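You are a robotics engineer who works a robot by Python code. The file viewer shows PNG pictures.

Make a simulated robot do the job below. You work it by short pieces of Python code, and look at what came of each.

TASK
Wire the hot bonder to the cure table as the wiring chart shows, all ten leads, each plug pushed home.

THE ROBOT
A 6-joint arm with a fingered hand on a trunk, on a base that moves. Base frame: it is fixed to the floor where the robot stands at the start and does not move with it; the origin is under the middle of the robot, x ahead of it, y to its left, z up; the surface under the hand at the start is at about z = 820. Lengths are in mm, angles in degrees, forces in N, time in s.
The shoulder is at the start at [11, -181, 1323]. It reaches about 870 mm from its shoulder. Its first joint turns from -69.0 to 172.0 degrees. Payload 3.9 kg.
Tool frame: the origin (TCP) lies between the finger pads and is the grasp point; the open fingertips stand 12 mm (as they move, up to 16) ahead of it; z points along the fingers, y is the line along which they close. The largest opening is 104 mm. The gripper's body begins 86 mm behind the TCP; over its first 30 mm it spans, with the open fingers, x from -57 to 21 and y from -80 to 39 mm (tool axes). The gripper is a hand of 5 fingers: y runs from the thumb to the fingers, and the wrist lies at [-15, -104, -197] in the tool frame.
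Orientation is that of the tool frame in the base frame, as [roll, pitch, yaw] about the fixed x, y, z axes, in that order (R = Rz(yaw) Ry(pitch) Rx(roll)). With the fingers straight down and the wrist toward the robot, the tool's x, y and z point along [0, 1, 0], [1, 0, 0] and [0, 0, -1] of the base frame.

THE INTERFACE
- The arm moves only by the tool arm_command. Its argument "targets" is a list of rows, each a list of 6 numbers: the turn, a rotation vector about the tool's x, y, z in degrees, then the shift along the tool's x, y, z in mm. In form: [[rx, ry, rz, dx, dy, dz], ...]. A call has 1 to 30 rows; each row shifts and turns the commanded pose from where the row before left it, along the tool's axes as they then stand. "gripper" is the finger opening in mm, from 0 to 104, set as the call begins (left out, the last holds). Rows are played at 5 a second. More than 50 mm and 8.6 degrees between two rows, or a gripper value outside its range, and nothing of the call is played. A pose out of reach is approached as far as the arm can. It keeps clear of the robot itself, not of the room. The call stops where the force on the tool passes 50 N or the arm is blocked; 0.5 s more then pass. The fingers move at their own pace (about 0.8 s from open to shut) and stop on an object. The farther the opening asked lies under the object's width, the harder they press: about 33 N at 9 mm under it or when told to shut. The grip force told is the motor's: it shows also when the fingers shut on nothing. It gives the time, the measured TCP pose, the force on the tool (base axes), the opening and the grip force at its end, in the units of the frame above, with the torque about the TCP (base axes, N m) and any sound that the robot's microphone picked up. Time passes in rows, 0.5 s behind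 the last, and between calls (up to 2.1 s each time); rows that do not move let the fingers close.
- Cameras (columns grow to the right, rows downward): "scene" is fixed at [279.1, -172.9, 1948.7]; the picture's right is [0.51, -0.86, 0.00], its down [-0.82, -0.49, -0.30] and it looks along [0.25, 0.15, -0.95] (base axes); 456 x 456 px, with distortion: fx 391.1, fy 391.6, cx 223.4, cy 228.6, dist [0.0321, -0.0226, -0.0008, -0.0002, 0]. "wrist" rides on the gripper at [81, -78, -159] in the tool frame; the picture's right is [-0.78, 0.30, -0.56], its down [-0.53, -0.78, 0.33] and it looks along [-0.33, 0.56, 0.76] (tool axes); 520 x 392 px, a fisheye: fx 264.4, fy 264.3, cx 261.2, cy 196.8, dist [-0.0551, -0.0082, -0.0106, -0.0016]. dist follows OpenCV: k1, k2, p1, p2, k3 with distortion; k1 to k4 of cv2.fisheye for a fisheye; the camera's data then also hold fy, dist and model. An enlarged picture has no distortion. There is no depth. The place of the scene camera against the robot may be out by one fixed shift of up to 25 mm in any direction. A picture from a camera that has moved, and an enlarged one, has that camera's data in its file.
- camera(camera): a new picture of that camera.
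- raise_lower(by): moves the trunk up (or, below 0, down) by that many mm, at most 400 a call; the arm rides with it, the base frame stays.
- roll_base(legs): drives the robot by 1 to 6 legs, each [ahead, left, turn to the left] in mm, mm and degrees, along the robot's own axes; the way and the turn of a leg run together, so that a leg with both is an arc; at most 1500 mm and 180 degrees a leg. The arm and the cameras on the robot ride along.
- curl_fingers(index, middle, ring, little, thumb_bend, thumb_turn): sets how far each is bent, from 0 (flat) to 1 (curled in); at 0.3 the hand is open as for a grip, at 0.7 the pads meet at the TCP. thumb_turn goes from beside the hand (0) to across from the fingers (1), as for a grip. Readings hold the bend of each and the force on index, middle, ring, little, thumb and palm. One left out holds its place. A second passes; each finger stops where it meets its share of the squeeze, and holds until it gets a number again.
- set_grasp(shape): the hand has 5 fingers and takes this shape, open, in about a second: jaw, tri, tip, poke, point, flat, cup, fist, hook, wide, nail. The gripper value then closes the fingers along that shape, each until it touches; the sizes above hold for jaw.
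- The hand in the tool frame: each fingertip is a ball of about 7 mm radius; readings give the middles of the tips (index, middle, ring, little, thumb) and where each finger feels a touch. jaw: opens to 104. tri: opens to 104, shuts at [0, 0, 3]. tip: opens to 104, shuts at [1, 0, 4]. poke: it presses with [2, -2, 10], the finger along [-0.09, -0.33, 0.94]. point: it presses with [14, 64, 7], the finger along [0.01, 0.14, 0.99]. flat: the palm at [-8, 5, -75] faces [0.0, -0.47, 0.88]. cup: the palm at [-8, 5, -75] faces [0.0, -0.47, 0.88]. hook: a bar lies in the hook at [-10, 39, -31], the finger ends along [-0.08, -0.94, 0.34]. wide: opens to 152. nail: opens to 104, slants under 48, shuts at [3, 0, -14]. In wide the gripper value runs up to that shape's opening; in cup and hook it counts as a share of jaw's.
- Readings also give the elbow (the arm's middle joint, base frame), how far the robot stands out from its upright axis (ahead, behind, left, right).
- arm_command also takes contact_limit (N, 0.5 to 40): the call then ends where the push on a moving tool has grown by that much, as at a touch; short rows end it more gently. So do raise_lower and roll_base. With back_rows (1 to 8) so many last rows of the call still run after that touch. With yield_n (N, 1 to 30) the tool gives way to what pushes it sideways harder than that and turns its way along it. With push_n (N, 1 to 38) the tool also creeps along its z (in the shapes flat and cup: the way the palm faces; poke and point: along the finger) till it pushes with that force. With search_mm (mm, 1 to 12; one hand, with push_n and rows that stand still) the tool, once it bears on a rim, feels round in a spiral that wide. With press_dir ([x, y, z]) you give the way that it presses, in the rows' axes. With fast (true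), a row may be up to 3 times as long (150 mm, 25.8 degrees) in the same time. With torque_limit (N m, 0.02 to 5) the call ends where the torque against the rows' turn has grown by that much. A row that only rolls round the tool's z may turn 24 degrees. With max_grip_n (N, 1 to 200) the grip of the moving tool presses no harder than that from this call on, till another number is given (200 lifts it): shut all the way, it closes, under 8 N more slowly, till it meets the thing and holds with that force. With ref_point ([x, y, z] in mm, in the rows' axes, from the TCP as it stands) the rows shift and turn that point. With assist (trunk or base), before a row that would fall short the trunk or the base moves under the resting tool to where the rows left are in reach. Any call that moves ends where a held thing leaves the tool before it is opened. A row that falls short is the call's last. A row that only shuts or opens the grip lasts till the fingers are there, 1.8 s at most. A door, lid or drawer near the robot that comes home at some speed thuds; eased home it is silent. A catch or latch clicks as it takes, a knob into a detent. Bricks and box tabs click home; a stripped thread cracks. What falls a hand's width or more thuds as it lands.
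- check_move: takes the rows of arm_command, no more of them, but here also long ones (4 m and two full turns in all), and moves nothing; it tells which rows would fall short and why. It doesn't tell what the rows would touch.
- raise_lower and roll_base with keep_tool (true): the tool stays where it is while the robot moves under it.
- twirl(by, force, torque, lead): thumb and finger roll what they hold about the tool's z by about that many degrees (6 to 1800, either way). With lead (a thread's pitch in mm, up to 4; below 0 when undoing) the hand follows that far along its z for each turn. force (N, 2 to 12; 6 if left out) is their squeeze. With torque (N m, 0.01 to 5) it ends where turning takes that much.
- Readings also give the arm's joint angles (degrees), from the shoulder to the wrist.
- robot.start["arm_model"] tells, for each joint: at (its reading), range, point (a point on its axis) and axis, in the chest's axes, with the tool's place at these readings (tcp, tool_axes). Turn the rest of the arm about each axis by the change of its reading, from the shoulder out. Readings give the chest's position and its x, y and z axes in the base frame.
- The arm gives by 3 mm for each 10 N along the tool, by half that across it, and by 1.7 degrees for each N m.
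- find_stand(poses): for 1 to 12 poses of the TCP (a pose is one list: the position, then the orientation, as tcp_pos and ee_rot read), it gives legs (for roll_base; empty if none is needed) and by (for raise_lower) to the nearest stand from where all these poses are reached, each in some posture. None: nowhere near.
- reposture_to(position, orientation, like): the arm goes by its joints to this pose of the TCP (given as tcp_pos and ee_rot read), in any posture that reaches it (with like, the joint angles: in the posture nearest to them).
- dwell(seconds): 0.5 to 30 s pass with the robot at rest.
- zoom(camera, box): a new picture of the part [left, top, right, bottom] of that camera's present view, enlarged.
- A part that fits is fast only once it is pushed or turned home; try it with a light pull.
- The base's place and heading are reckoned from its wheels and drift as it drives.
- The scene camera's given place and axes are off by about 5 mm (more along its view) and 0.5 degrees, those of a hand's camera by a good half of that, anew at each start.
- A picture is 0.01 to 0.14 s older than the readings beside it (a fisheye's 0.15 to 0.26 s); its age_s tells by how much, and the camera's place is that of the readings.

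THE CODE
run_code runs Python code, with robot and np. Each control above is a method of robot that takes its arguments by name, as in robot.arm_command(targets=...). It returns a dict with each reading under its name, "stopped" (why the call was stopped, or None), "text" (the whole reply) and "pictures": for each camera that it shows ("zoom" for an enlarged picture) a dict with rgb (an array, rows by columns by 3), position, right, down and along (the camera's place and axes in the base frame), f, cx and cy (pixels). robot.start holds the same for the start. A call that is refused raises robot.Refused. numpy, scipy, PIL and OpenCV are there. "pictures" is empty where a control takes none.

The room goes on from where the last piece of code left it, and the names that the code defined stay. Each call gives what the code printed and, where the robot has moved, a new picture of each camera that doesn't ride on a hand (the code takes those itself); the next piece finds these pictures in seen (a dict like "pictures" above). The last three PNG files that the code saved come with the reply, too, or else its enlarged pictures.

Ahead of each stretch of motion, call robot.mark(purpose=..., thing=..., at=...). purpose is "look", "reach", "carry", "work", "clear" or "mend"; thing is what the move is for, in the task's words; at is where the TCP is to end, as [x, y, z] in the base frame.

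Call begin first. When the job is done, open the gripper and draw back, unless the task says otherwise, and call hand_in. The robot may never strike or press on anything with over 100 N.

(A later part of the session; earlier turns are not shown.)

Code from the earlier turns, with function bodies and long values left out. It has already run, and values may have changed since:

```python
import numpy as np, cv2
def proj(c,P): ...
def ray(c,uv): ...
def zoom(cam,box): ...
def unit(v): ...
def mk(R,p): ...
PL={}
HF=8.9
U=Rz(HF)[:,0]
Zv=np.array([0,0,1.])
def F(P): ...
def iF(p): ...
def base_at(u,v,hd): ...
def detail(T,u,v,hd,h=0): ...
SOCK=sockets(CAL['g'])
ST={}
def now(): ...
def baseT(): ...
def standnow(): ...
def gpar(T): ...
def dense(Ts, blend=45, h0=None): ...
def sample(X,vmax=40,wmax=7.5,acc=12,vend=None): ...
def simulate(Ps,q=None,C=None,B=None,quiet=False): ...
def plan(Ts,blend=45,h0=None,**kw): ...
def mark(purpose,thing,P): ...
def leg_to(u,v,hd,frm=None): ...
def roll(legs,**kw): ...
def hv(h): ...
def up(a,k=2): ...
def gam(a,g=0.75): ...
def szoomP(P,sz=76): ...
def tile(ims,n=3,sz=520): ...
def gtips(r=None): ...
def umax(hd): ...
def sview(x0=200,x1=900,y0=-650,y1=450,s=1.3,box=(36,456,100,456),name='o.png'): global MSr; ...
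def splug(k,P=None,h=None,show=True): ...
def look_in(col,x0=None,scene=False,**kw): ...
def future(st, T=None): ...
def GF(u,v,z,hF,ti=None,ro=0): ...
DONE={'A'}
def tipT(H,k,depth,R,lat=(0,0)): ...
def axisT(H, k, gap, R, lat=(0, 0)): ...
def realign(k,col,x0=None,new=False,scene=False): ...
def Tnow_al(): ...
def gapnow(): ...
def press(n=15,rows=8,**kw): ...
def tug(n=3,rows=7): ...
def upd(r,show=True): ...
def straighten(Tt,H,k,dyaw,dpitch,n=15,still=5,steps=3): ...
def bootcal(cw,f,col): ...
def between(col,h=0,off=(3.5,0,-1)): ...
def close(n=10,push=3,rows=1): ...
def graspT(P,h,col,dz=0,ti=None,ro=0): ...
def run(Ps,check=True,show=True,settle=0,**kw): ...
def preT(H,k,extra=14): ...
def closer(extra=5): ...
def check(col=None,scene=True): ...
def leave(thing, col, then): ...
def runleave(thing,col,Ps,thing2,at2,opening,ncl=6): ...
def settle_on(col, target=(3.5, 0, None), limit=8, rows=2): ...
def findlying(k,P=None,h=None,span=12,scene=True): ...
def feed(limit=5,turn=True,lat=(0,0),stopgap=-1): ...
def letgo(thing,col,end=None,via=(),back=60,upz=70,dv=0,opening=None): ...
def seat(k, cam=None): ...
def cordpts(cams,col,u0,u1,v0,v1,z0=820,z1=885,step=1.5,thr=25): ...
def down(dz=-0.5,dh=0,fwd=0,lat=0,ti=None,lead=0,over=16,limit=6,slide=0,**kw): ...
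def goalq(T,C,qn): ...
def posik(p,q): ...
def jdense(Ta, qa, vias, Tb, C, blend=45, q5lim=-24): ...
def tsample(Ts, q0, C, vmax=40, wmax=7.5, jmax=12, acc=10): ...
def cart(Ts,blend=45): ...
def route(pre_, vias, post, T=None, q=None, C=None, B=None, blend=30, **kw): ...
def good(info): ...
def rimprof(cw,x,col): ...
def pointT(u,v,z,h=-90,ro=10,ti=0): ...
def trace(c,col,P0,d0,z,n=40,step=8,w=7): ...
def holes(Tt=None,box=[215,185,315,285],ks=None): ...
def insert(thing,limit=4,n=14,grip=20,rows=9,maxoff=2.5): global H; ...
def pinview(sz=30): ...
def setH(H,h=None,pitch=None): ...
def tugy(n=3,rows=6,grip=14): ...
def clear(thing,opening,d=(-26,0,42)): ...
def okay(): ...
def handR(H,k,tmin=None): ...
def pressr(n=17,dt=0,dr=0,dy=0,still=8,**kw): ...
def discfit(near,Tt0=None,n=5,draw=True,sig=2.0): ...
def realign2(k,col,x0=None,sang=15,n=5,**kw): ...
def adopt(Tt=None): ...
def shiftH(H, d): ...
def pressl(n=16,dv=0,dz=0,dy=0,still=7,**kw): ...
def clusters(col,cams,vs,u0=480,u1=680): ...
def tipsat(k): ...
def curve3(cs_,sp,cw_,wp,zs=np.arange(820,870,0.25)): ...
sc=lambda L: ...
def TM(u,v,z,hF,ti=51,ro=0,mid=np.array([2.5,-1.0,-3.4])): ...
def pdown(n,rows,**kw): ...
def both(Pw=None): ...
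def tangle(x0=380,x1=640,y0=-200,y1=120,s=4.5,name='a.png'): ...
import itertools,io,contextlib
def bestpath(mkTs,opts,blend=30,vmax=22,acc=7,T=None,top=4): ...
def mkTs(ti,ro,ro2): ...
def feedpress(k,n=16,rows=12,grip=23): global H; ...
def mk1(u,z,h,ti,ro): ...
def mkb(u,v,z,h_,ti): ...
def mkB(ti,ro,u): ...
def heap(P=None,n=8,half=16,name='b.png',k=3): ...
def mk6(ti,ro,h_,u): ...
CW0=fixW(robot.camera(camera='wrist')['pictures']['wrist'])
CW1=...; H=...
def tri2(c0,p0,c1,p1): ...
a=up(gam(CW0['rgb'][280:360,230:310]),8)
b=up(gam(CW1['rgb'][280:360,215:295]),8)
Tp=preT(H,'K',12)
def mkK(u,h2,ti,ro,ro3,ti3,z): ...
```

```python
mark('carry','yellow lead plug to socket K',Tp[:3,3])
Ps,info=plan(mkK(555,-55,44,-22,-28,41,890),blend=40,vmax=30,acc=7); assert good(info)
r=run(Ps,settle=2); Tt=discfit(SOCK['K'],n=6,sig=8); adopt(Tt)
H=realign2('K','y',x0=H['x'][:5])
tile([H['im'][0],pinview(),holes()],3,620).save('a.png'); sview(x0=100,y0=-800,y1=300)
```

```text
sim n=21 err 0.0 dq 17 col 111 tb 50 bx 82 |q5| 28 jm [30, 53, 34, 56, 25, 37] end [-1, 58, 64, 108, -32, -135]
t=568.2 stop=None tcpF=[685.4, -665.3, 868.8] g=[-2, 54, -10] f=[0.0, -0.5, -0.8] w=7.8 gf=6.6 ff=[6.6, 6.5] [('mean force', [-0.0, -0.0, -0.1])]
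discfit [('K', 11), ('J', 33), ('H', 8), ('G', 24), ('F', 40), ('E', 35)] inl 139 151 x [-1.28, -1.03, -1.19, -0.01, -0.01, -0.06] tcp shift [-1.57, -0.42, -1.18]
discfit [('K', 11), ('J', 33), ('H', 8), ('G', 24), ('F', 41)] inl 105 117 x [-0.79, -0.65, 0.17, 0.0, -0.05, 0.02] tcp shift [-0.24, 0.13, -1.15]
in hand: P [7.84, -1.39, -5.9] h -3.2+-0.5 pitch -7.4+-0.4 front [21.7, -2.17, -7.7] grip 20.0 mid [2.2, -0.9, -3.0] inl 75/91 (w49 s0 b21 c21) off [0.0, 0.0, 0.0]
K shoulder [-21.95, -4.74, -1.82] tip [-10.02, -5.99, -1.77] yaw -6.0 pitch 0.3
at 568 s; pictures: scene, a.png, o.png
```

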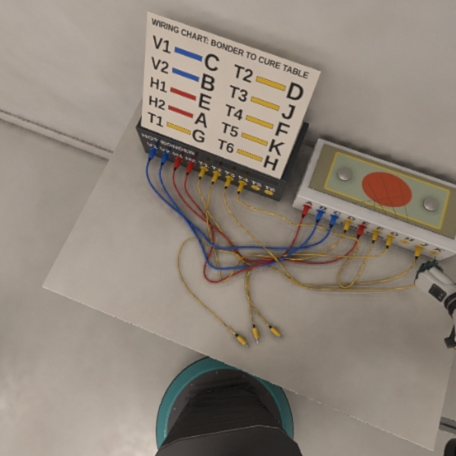

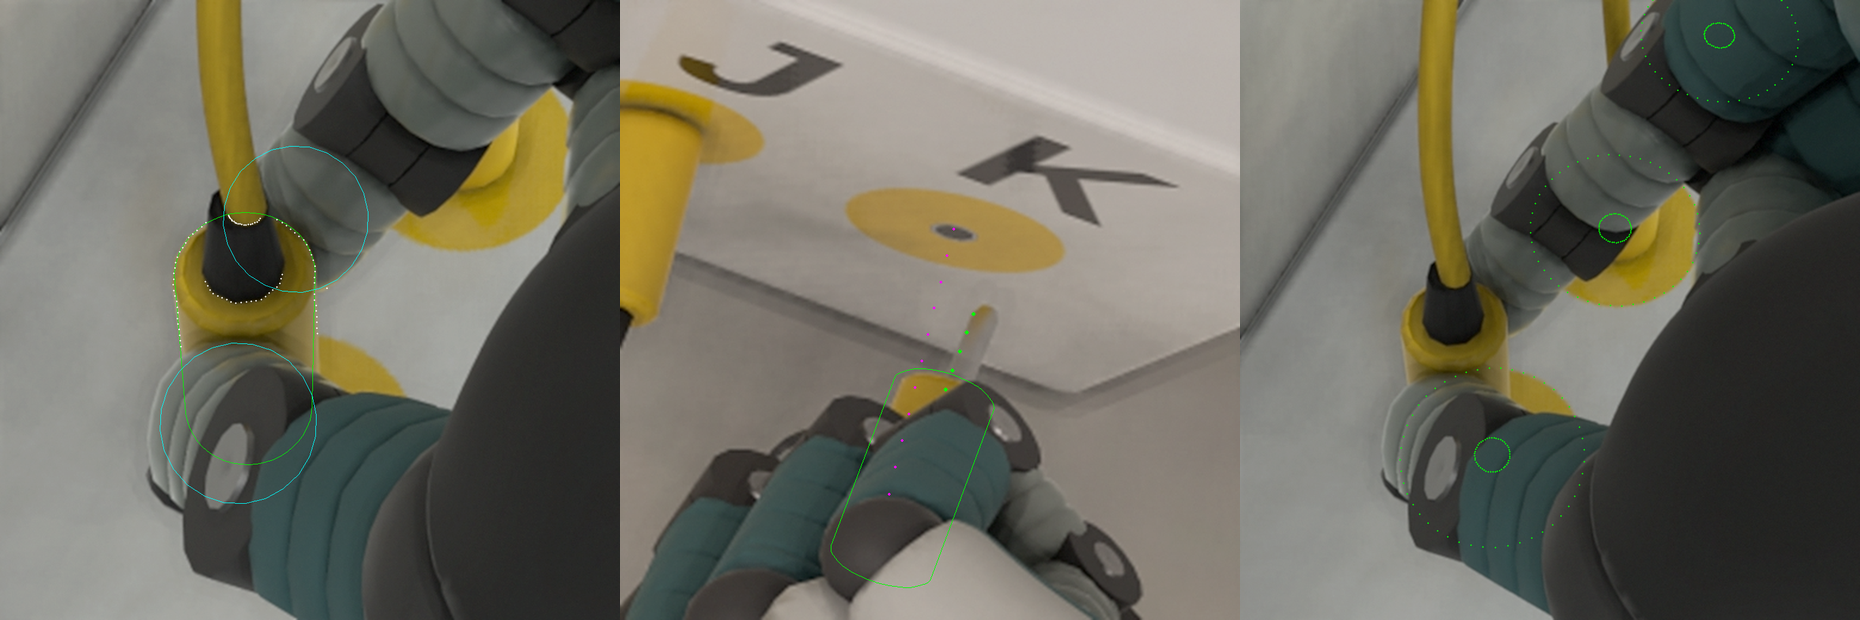

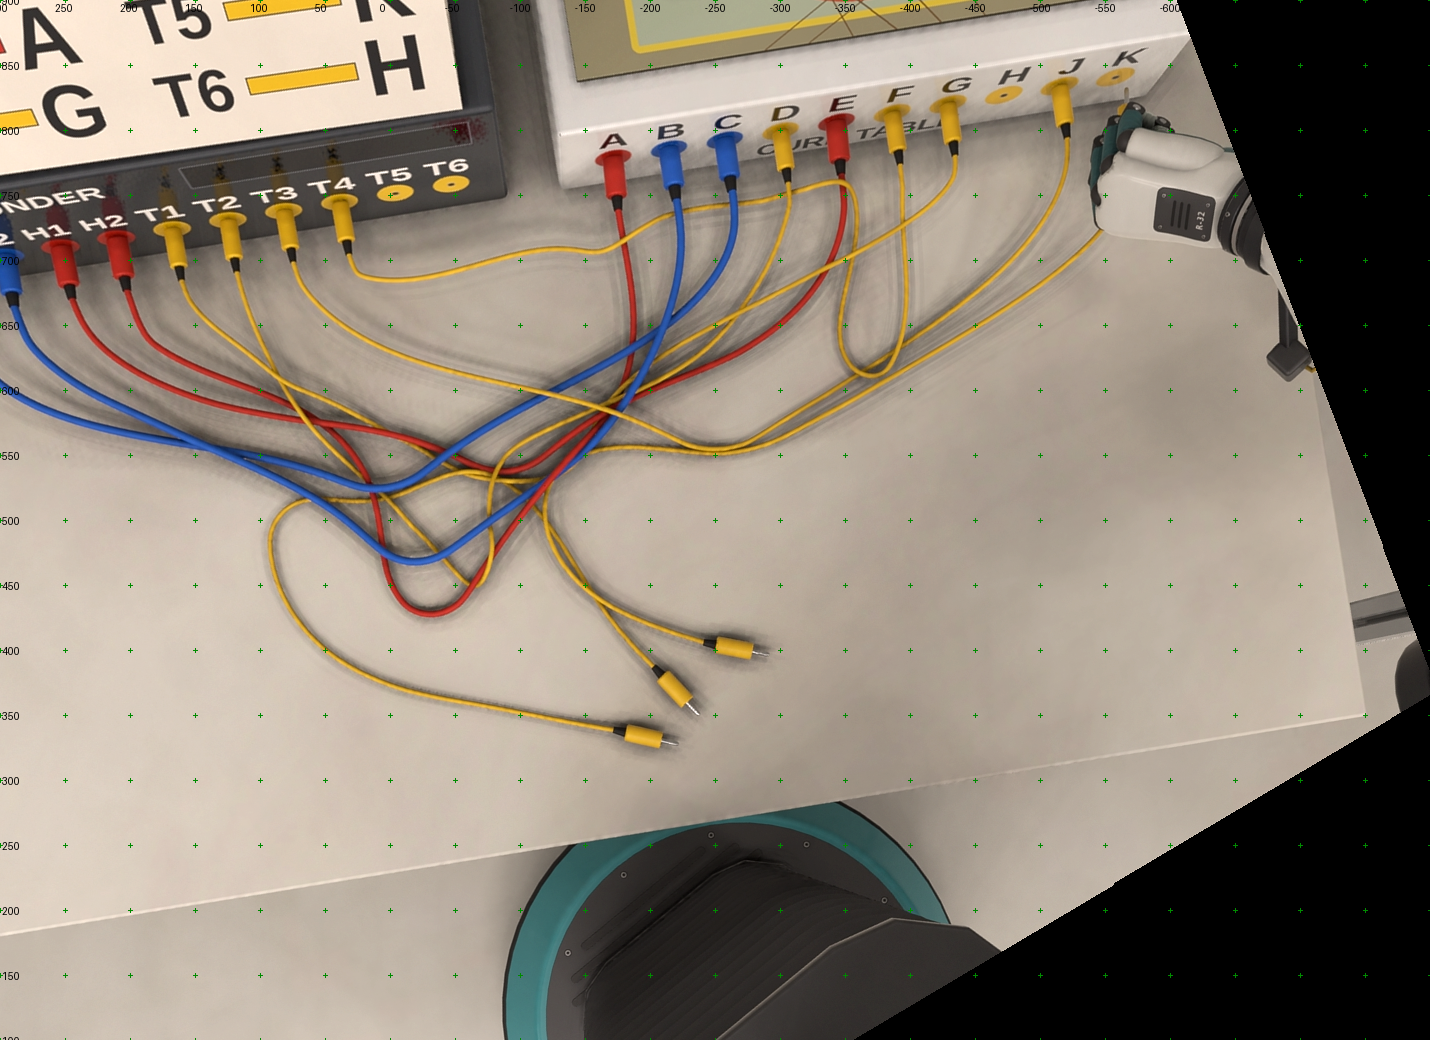

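```python
H=setH(H,h=H['h']-1.0); k,H,Tt,r0=ST['al']
mark('work','yellow plug into socket K',axisT(H,k,0,handR(H,k))[:3,3]); closer(5)
H=realign2('K','y',x0=H['x'][:5])
tile([H['im'][0],pinview(),holes()],3,620).save('a.png')
```

```text
K shoulder [-22.01, -5.22, -1.74] tip [-10.1, -6.67, -1.65] yaw -6.9 pitch 0.4
t=569.5 stop=None tcpF=[689.1, -663.7, 871.2] g=[6, 54, -10] f=[-0.3, -0.7, -0.2] w=7.8 gf=6.3 ff=[6.7, 6.5] [('mean force', [-0.1, -0.1, -0.3])]
discfit [('K', 29), ('J', 33), ('G', 20), ('F', 12)] inl 89 94 x [0.35, -1.88, -0.29, -0.02, 0.02, 0.04] tcp shift [-1.42, 1.22, -0.22]
in hand: P [7.58, -1.62, -5.43] h -3.7+-0.5 pitch -5.4+-0.3 front [21.49, -2.52, -6.74] grip 19.6 mid [2.2, -0.9, -3.0] inl 91/95 (w53 s0 b21 c21) off [-0.0, -0.0, 0.0]
K shoulder [-17.79, 0.2, 1.74] tip [-5.8, 0.57, 2.19] yaw 1.8 pitch 2.1
at 570 s; pictures: scene, a.png
```

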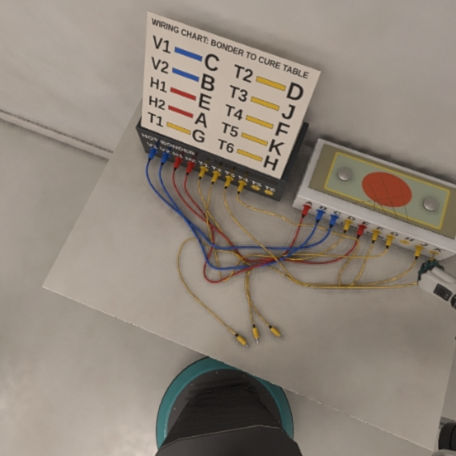

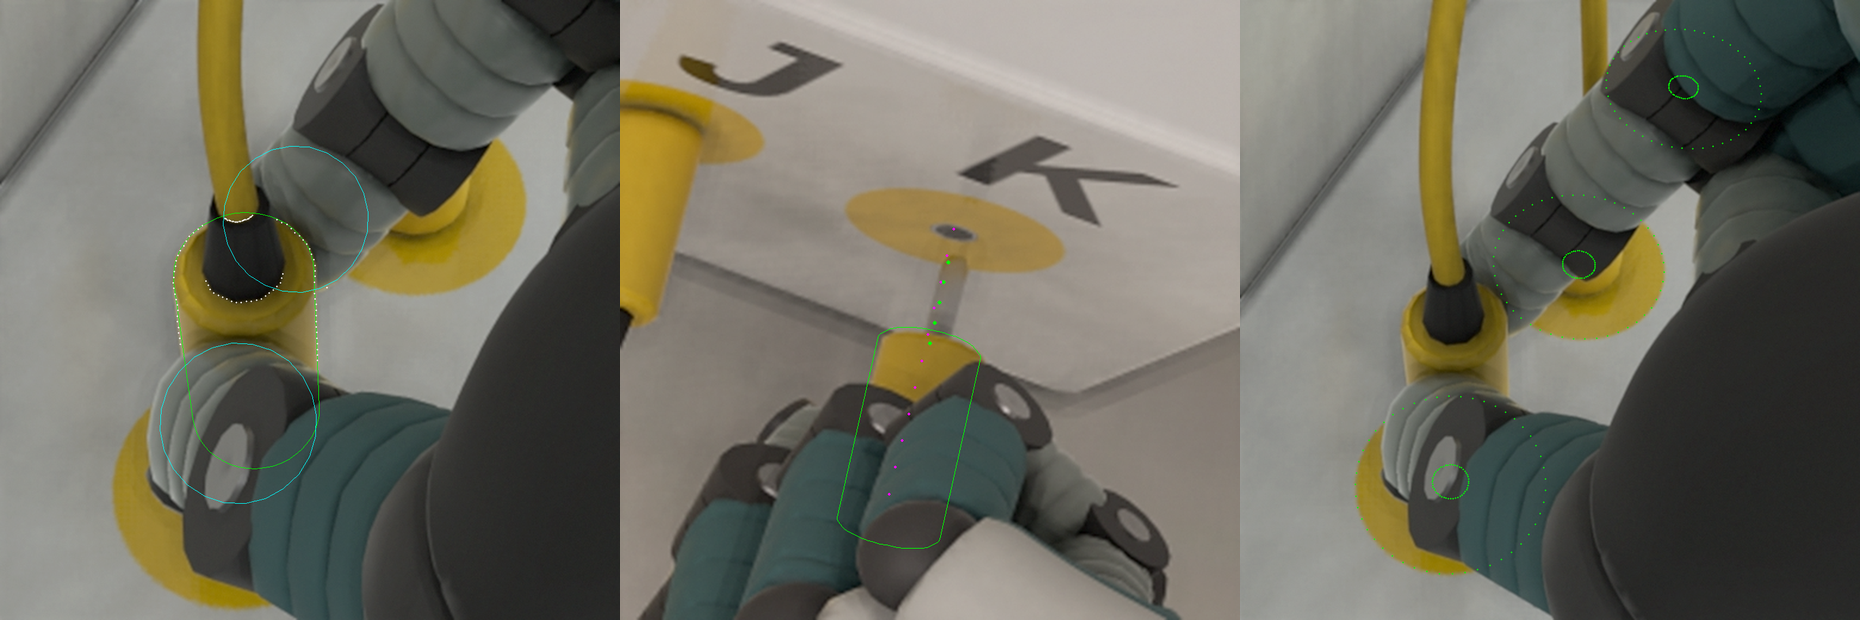

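```python
H=shiftH(H,-1.3); H=setH(H,h=H['h']-0.4); print(detail(axisT(H,'K',-10,handR(H,'K')),*standnow()))
feedpress('K',n=18,rows=14,grip=25)
```

```text
K shoulder [-18.92, -0.36, 2.05] tip [-6.94, 0.01, 2.49] yaw 1.8 pitch 2.1
K shoulder [-18.92, -0.55, 2.08] tip [-6.93, -0.26, 2.53] yaw 1.4 pitch 2.2
m 8 q [31, 51, 26, 99, -57, -157] col 189 tb 124 bx 45
t=571.2 stop=stopped in row 6: the force on the tool changed by as much as was asked; th tcpF=[698.4, -664.7, 867.3] g=[6, 51, -10] f=[0.6, 0.5, 0.2] w=7.1 gf=11.6 ff=[10.8, 10.7] 
gap by the hand 9.8  pinch off axis -2.1 -2.6
discfit [('K', 18), ('J', 36), ('G', 18), ('F', 4)] inl 65 76 x [-0.69, -0.85, -0.76, -0.02, 0.04, 0.04] tcp shift [-1.1, -0.2, -0.55]
in hand: P [7.2, -1.4, -5.09] h -1.0+-0.5 pitch -3.1+-0.4 front [21.18, -1.64, -5.84] grip 18.9 mid [2.4, -1.1, -3.2] inl 77/95 (w53 s0 b21 c21) off [-0.0, -0.0, 0.0]
K shoulder [-8.39, 0.45, -1.45] tip [3.57, 1.4, -1.13] yaw 4.6 pitch 1.5
t=574.5 stop=None tcpF=[710.1, -663.3, 868.5] g=[6, 51, -10] f=[-15.3, 1.8, 2.9] w=5.4 gf=24.7 ff=[27.4, 27.8] [('mean force', [-13.5, 1.2, 2.9]), ('heard', 'snap')]
gap by the hand -3.4  pinch off axis 0.4 -0.8
at 574 s; pictures: scene, a.png
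```

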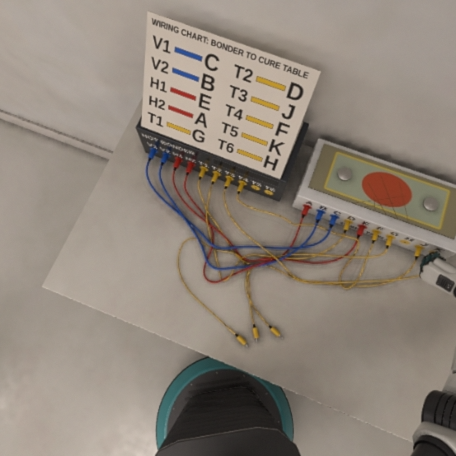

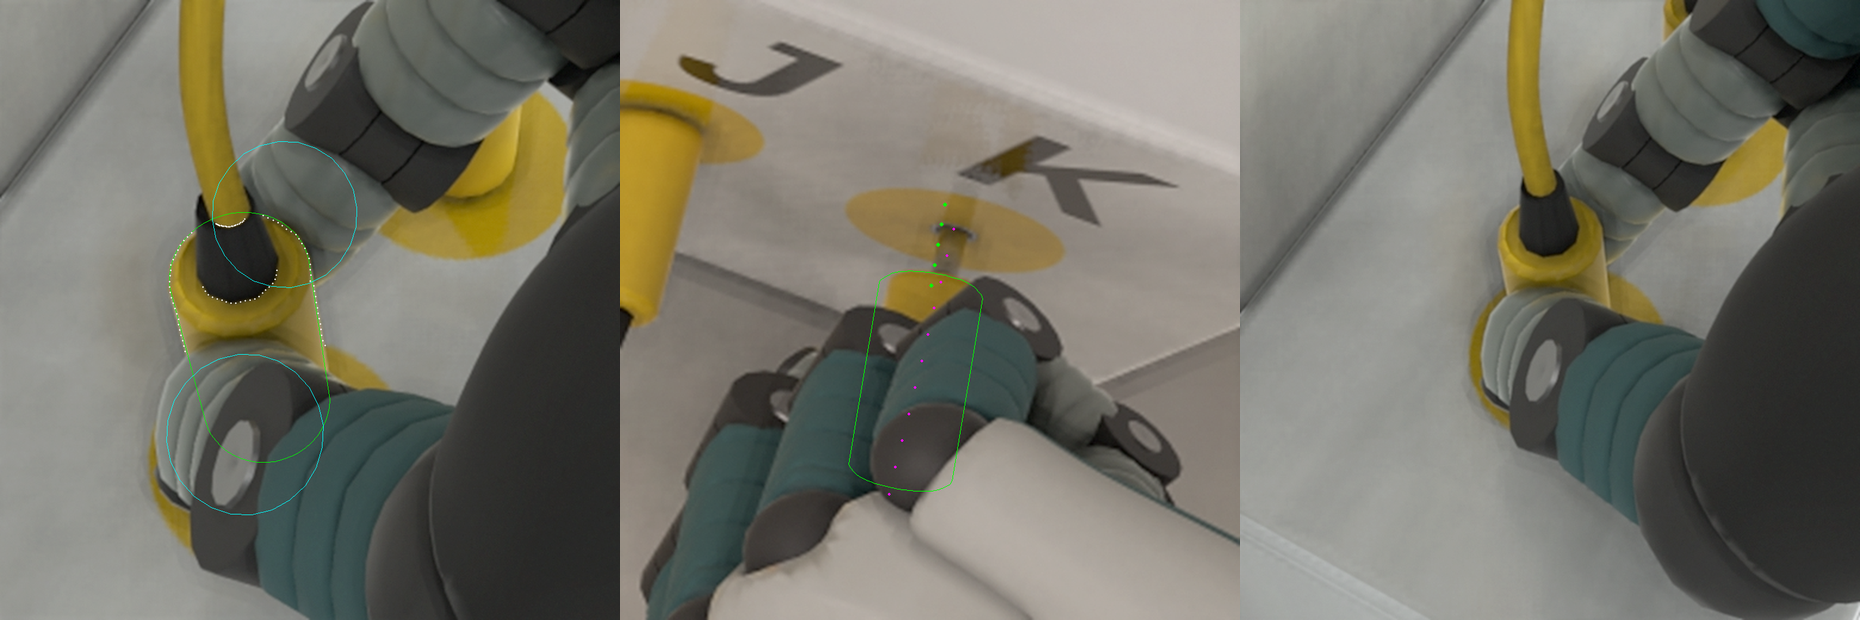

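```python
r=tugy(n=2.2); H=realign2('K','y',x0=H['x'][:5])
ims=[splug('y5a'),splug('y5b'),splug('y6b',P=iF([358,-322,827]),h=-105+HF)]; tile(ims,3,456).save('a.png')
for st in [(-27,0,35),(-20,50,30),(-20,100,30),(-20,150,30),(-8,0,20),(-8,50,20),(-8,100,20),(10,0,10),(10,50,10),(10,-50,10),(35,-50,0),(-8,-50,20),(-8,-100,20)]:
    print(st,'| a',detail(graspT(*PL['y5a'],'y',-1.5,51),*st),'| 6b',detail(graspT(*PL['y6b'],'y',-1.5,51),*st))
```

```text
t=575.9 stop=None tcpF=[706.4, -662.3, 868.4] g=[6, 51, -10] f=[3.2, -0.3, -0.1] w=4.7 gf=14.0 ff=[13.6, 13.8] [('mean force', [0.7, 0.2, 1.8])]
gap by the hand 0.3  pinch off axis 1.4 -0.8
discfit [('K', 38), ('J', 24), ('H', 16), ('G', 23), ('F', 19)] inl 112 120 x [-0.3, -1.78, -0.07, -0.01, -0.09, -0.08] tcp shift [-1.2, 0.85, -1.05]
in hand: P [7.78, -1.84, -4.76] h -3.2+-0.5 pitch -3.8+-0.5 front [21.73, -2.61, -5.69] grip 20.0 mid [2.0, -1.3, -2.2] inl 79/84 (w42 s0 b21 c21) off [0.0, -0.0, 0.0]
K shoulder [-0.36, 0.65, 0.09] tip [11.63, 1.11, 0.33] yaw 2.2 pitch 1.2
y5a F [ 332.3 -273.5  826.6] hF -147.6 inl 115 120 moved 0.7
y5b F [ 299.7 -244.   826.6] hF -111.3 inl 119 120 moved 0.2
y6b F [ 356.1 -323.5  826.6] hF -109.8 inl 120 120 moved 113.0
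(-27, 0, 35) | a m -50 q [-9, 16, 88, -27, -115, 64] col 52 tb 28 bx 249 | 6b m 2 q [-28, 19, 101, -40, -93, 48] col 66 tb 19 bx 325
(-20, 50, 30) | a m -50 q [-10, 19, 87, -27, -115, 61] col 63 tb 25 bx 252 | 6b m 2 q [-29, 23, 100, -37, -88, 48] col 87 tb 19 bx 325
(-20, 100, 30) | a m -50 q [-14, 26, 88, -18, -115, 64] col 94 tb 27 bx 254 | 6b m 3 q [-35, 32, 99, -29, -85, 55] col 126 tb 22 bx 325
(-20, 150, 30) | a m 4 q [-19, 33, 88, -9, -111, 68] col 120 tb 29 bx 255 | 6b m 5 q [-41, 41, 97, -22, -81, 62] col 160 tb 26 bx 325
(-8, 0, 20) | a m -7 q [1, 2, 80, -49, -112, 52] col -13 tb 21 bx 255 | 6b m 0 q [-17, 6, 95, -55, -81, 34] col 4 tb 16 bx 325
(-8, 50, 20) | a m 3 q [-2, 9, 82, -42, -111, 52] col 20 tb 21 bx 255 | 6b m 1 q [-20, 14, 96, -47, -81, 37] col 44 tb 16 bx 325
(-8, 100, 20) | a m 3 q [-4, 16, 82, -35, -110, 53] col 52 tb 21 bx 255 | 6b m 1 q [-24, 23, 96, -39, -79, 41] col 85 tb 17 bx 325
(10, 0, 10) | a m -32 q [4, -6, 75, -60, -106, 48] col -63 tb 19 bx 255 | 6b m -21 q [-13, -3, 92, -64, -72, 28] col -43 tb 15 bx 325
(10, 50, 10) | a m -13 q [3, 0, 77, -55, -105, 47] col -26 tb 19 bx 255 | 6b m 0 q [-15, 6, 94, -56, -72, 29] col 3 tb 15 bx 325
(10, -50, 10) | a m -49 q [6, -12, 72, -66, -107, 51] col -98 tb 20 bx 255 | 6b m -44 q [-12, -10, 90, -72, -72, 29] col -87 tb 15 bx 325
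(35, -50, 0) | a m -49 q [5, -20, 69, -76, -100, 49] col -98 tb 20 bx 255 | 6b m -57 q [-13, -18, 89, -81, -63, 27] col -114 tb 15 bx 325
(-8, -50, 20) | a m -25 q [4, -4, 76, -55, -113, 54] col -50 tb 22 bx 255 | 6b m -20 q [-14, -2, 93, -63, -81, 33] col -41 tb 16 bx 325
(-8, -100, 20) | a m -42 q [7, -10, 72, -59, -114, 56] col -84 tb 23 bx 255 | 6b m -41 q [-11, -10, 90, -70, -81, 34] col -83 tb 16 bx 325
at 576 s; pictures: scene, a.png
```

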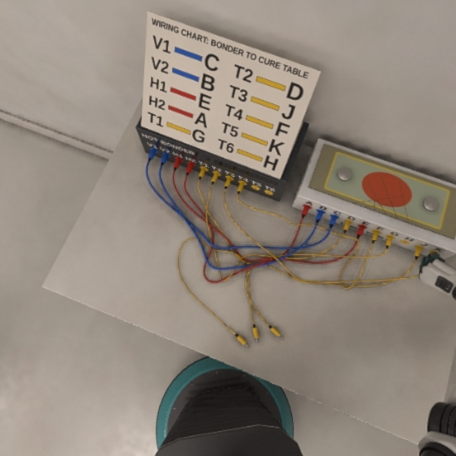

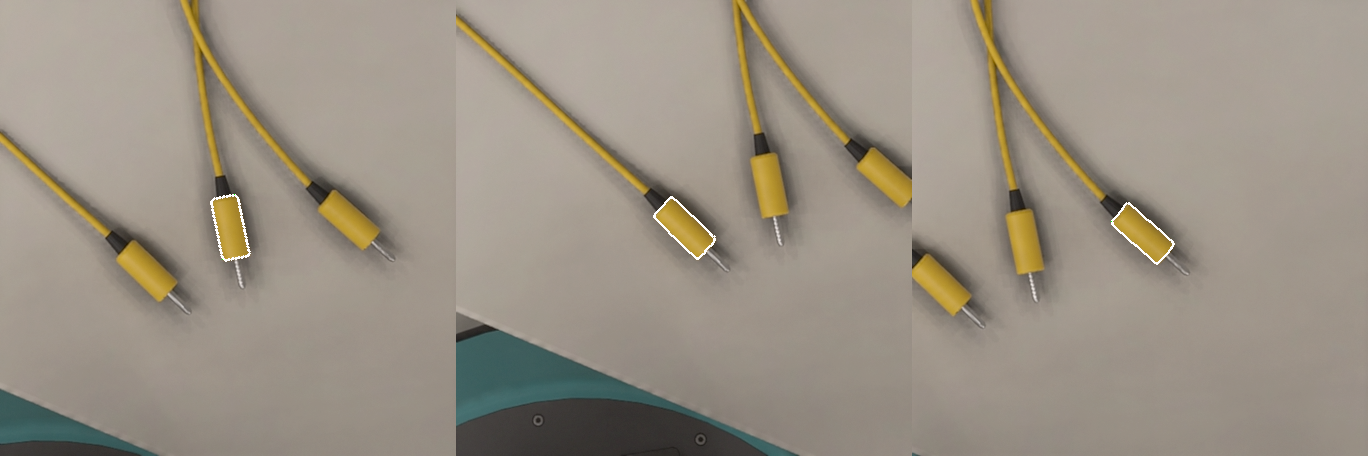

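```python
DONE.add('K'); P5,h5=PL['y5a']
for v_,hd in itertools.product((110,150,190,230),(16,22,28)):
    st=(round(umax(hd)-6),v_,hd)
    print(st,'| g',detail(graspT(P5,h5+4,'y',-1.5,51),*st),'| pre',detail(graspT(P5,h5+10,'y',32,50),*st))
```

```text
(-4, 110, 16) | g m 2 q [-4, 13, 82, -41, -104, 48] col 38 tb 19 bx 267 | pre m 11 q [-8, 14, 93, -42, -104, 41] col 43 tb 54 bx 287
(-15, 110, 22) | g m 3 q [-8, 19, 85, -33, -108, 53] col 64 tb 21 bx 267 | pre m 6 q [-12, 21, 95, -33, -109, 48] col 72 tb 55 bx 287
(-23, 110, 28) | g m 4 q [-14, 25, 88, -23, -111, 60] col 90 tb 24 bx 267 | pre m 2 q [-19, 28, 99, -23, -113, 56] col 101 tb 59 bx 287
(-4, 150, 16) | g m 2 q [-5, 19, 82, -35, -102, 49] col 64 tb 20 bx 267 | pre m 12 q [-10, 21, 93, -35, -103, 44] col 73 tb 54 bx 287
(-15, 150, 22) | g m 4 q [-10, 25, 84, -26, -106, 55] col 88 tb 22 bx 267 | pre m 8 q [-16, 28, 96, -26, -107, 51] col 100 tb 57 bx 287
(-23, 150, 28) | g m 5 q [-17, 31, 88, -16, -108, 62] col 111 tb 26 bx 267 | pre m 5 q [-24, 35, 99, -14, -110, 61] col 128 tb 61 bx 287
(-4, 190, 16) | g m 3 q [-7, 24, 81, -29, -100, 50] col 87 tb 20 bx 267 | pre m 14 q [-12, 27, 92, -28, -101, 46] col 98 tb 55 bx 287
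(-15, 190, 22) | g m 4 q [-13, 30, 83, -20, -103, 57] col 108 tb 23 bx 267 | pre m 11 q [-19, 34, 95, -18, -104, 55] col 124 tb 58 bx 287
(-23, 190, 28) | g m 6 q [-21, 36, 86, -10, -105, 65] col 131 tb 27 bx 267 | pre m 9 q [-29, 43, 98, -5, -106, 67] col 156 tb 64 bx 287
(-4, 230, 16) | g m 3 q [-8, 29, 78, -24, -97, 52] col 104 tb 21 bx 267 | pre m 17 q [-15, 34, 90, -21, -98, 49] col 120 tb 56 bx 287
(-15, 230, 22) | g m 4 q [-15, 35, 81, -15, -99, 59] col 126 tb 24 bx 267 | pre m 15 q [-23, 41, 93, -10, -100, 59] col 148 tb 60 bx 287
(-23, 230, 28) | g m 7 q [-24, 42, 84, -4, -100, 67] col 150 tb 29 bx 267 | pre m 14 q [-35, 50, 97, 2, -101, 72] col 177 tb 67 bx 287
at 576 s; pictures: none, as the robot has not moved
```

```python
stL=(-17,170,23); Tpre=graspT(P5,h5+8,'y',55,50); M=base_at(*stL)@np.linalg.inv(baseT()); Ttr=np.linalg.inv(M)@Tpre; print(F(Ttr[:3,3]),gpar(Ttr)-[HF,0,0]); print(detail(Tpre,*stL))
T=now()
def mkr(ro,ti,h2,u): return [mk(T[:3,:3],T[:3,3]-10*U+20*Zv),GF(655,-666,900,-8,ti,ro),GF(u,-680,905,h2,44,-20),GF(440,-705,895,-105,48,-5),Ttr]
out=bestpath(mkr,itertools.product((-28,-20),(40,46),(-55,-70),(560,590)),blend=35,vmax=38,acc=8,top=5)
```

```text
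[ 388.3 -713.4  884.6] [-131.8   50.     0. ]
m 4 q [-19, 35, 99, -16, -111, 55] col 127 tb 81 bx 281
(-28, 40, -55, 590) n 26 dq 19 q5 37 tb 81 bx 59 col 126 [41. 57. 37. 59.  3. 27.]
(-28, 40, -55, 560) n 26 dq 19 q5 37 tb 81 bx 59 col 126 [38. 57. 37. 59.  3. 27.]
(-28, 40, -70, 590) n 26 dq 19 q5 37 tb 81 bx 59 col 126 [43. 57. 38. 59.  3. 27.]
(-28, 40, -70, 560) n 26 dq 19 q5 37 tb 81 bx 59 col 126 [42. 57. 38. 59.  3. 27.]
(-28, 46, -70, 590) n 26 dq 22 q5 33 tb 81 bx 59 col 126 [43. 57. 38. 58.  3. 27.]
at 576 s; pictures: none, as the robot has not moved
```

```python
Tpre=graspT(P5,h5+15,'y',50,48); Ttr=np.linalg.inv(M)@Tpre
Ps=[T,T]+sample(dense([T]+mkr(-28,40,-60,580),blend=35),vmax=38,acc=8); info=simulate(Ps); assert good(info)
mark('clear','yellow plug in K',iF([655,-666,900])); r=run(Ps,gripper=23); print(seat('K'))
mark('reach','last yellow lead, plug for socket H',graspT(P5,h5,'y',-1.5,51)[:3,3]); r=roll([leg_to(*stL)])
im=findlying('y5a',span=16); up(gam(robot.camera(camera='wrist')['pictures']['wrist']['rgb'])).save('w.png')
tile([im,up(gam(szoomP(SOCK['K']-25*U,16)['rgb']))],2,700).save('a.png')
```

```text
sim n=27 err 0.0 dq 19 col 131 tb 81 bx 54 |q5| 37 jm [42, 58, 37, 59, 9, 24] end [-23, 35, 103, -18, -106, 54]
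t=582.4 stop=None tcpF=[383.0, -714.1, 878.1] g=[-125, 48, 0] f=[-0.5, -0.2, -0.3] w=23.9 gf=0.2 ff=[0.0, 0.1] 
K gap -2.8 side 0.4 70 91 | <PIL.Image.Image image mode=RGB size=160x160 at 0x7FA1CE2F0190>
t=585.9 stop=None tcpF=[337.7, -271.5, 878.8] g=[-132, 48, 0] f=[0.1, 0.3, -0.4] w=23.9 gf=0.1 ff=[0.0, 0.0] 
stand [-13.5 160.4  23.1]
y5a F [ 332.4 -279.7  826.4] hF -147.5 107 107 [0.2 1.2 0.6 0.6]
at 586 s; pictures: scene, w.png, a.png
```

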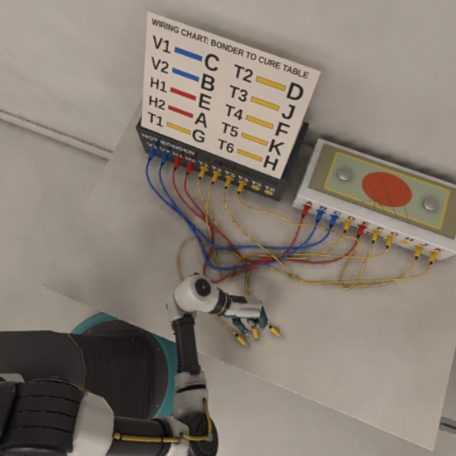

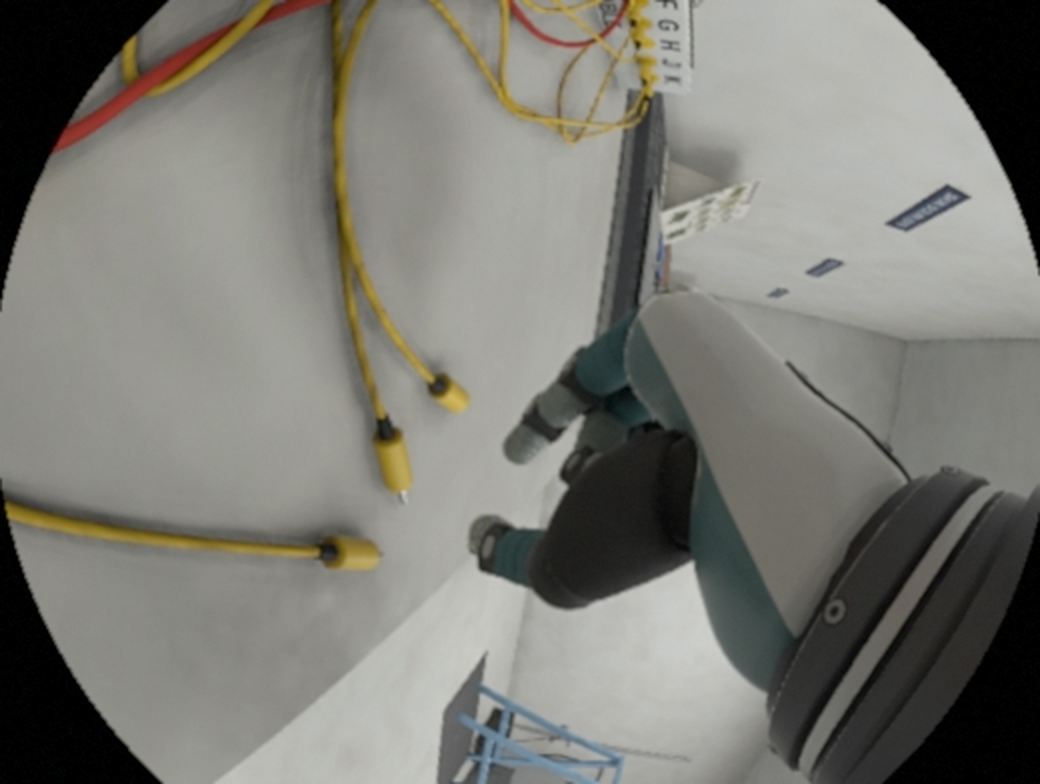

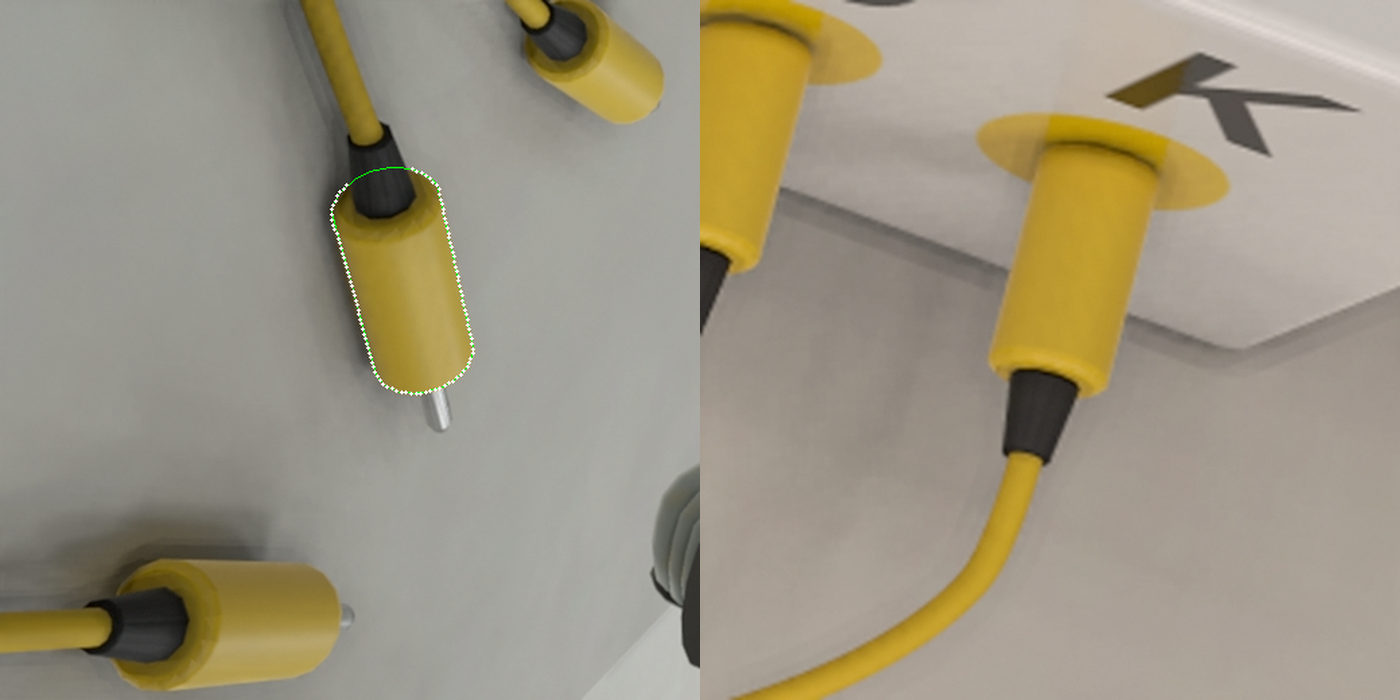

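```python
k_,f_,Tt_,c_=ST['aim']; print(detail(graspT(f_['P'],f_['h']+3,'y',14,50),*standnow()))
im=down(ti=50,dz=-2.0,dh=3,over=16,fwd=0.8)
if okay():
    r=close(12,4.5,3); H=look_in('y'); gt=gtips(); print('below tips',H['P'][2]-(gt[0]+gt[4])[2]/2)
both()
```

```text
m 7 q [-14, 30, 89, -19, -108, 58] col 108 tb 41 bx 265
t=589.2 stop=stopped in row 6: the force on the tool changed by as much as was asked; th tcpF=[338.0, -275.5, 829.9] g=[-144, 50, 0] f=[0.2, -0.6, 3.2] w=20.7 gf=0.0 ff=[1.4, 1.5] 
plug from between the tips [1.8, -0.3, -1.7] h -2.6 inl 87 88 tips [[-1.2, 19.5, 1.1], [-2.5, -18.9, 2.3]] [[3.7, 20.0, 12.7], None, None, None, [2.1, -23.4, 12.7]]
ok True
okay True [ 1.8 -0.3 -1.7]
t=590.5 stop=None tcpF=[338.2, -279.0, 832.0] g=[-145, 50, 0] f=[-0.3, -2.1, 7.6] w=2.3 gf=12.1 ff=[19.3, 11.8] [('mean force', [0.8, -1.5, 4.9])]
in hand: P [3.95, 1.54, -4.38] h -3.8+-1.1 pitch -3.8+-0.6 front [17.89, 0.61, -5.32] grip 15.6 mid [2.4, 1.3, -3.4] inl 70/85 (w54 s0 b21 c10) off [-0.0, 0.0, 0.0]
below tips -0.9619455488631252
at 591 s; pictures: scene, a.png
```

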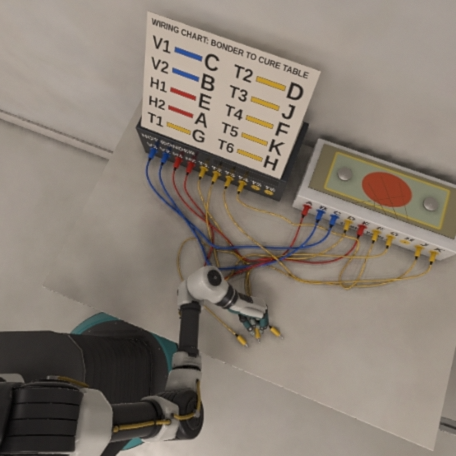

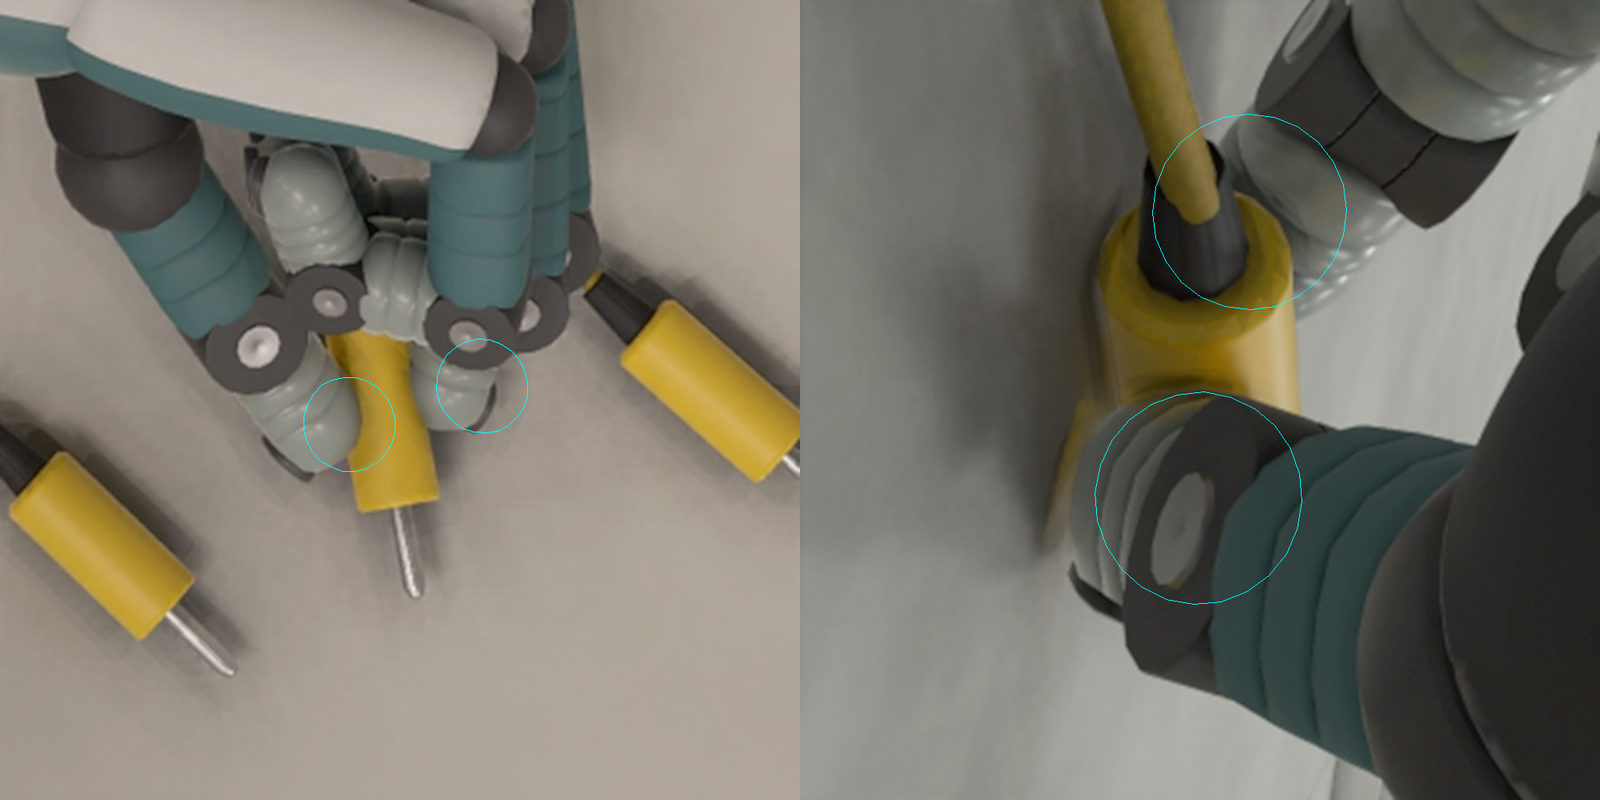

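```python
Tn=now(); mark('carry','last yellow lead: draw it through the heap, then to socket H',iF([310,-780,900]))
Ps,info=plan([mk(Tn[:3,:3],Tn[:3,3]+12*Zv),GF(322,-305,862,-128,50),GF(325,-345,868,-120,50)],blend=10,vmax=16,acc=5); assert good(info)
r=run(Ps,max_grip_n=14); H=look_in('y',x0=H['x'][:5]); gt=gtips(); print('below tips',H['P'][2]-(gt[0]+gt[4])[2]/2)
for st in [(-21,-100,27),(-23,-200,29),(-23,-300,31),(-24,-310,33),(-26,-330,35)]:
    Tf=future(st)[0]; print(st,F(Tf[:3,3]).round(),(gpar(Tf)-[HF,0,0]).round(),'dist',np.hypot(*(F(Tf[:3,3])[:2]-[490,-190])).round())
```

```text
sim n=9 err 0.0 dq 7 col 101 tb 30 bx 264 |q5| 89 jm [23, 52, 40, 143, 8, 106] end [-43, 51, 104, -10, -89, 66]
t=593.3 stop=None tcpF=[322.8, -341.7, 862.7] g=[-120, 49, 0] f=[-0.2, -1.1, -0.7] w=1.7 gf=6.3 ff=[8.2, 8.3] 
in hand: P [3.53, -0.15, -4.44] h -5.5+-1.0 pitch -3.1+-0.5 front [17.45, -1.5, -5.19] grip 14.4 mid [3.1, 0.2, -4.0] inl 80/80 (w59 s0 b21 c0) off [0.0, 0.0, 0.0]
below tips -0.48583026192692413
(-21, -100, 27) [ 349. -578.  863.] [-116.   49.   -0.] dist 413.0
(-23, -200, 29) [ 363. -665.  863.] [-114.   49.   -0.] dist 491.0
(-23, -300, 31) [ 379. -751.  863.] [-112.   49.   -0.] dist 572.0
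(-24, -310, 33) [ 394. -747.  863.] [-110.   49.   -0.] dist 565.0
(-26, -330, 35) [ 407. -752.  863.] [-108.   49.   -0.] dist 568.0
at 593 s; pictures: scene, 2576_zoom.png
```

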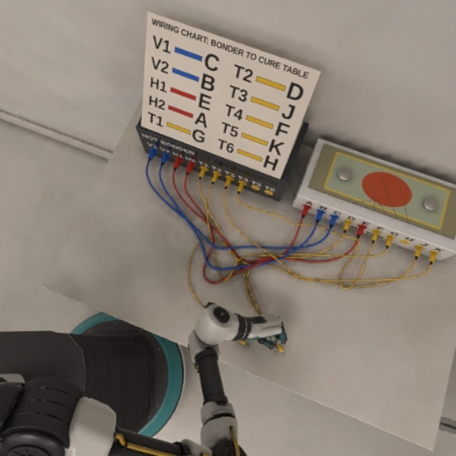

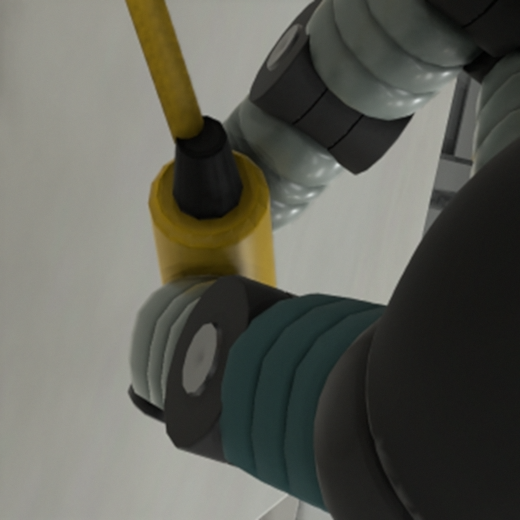

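```python
sview(x0=150,y0=-700,y1=300,s=1.4); heap(iF([470,-200,828]),half=32,n=3)
```

```text
at 593 s; pictures: o.png, b.png
```

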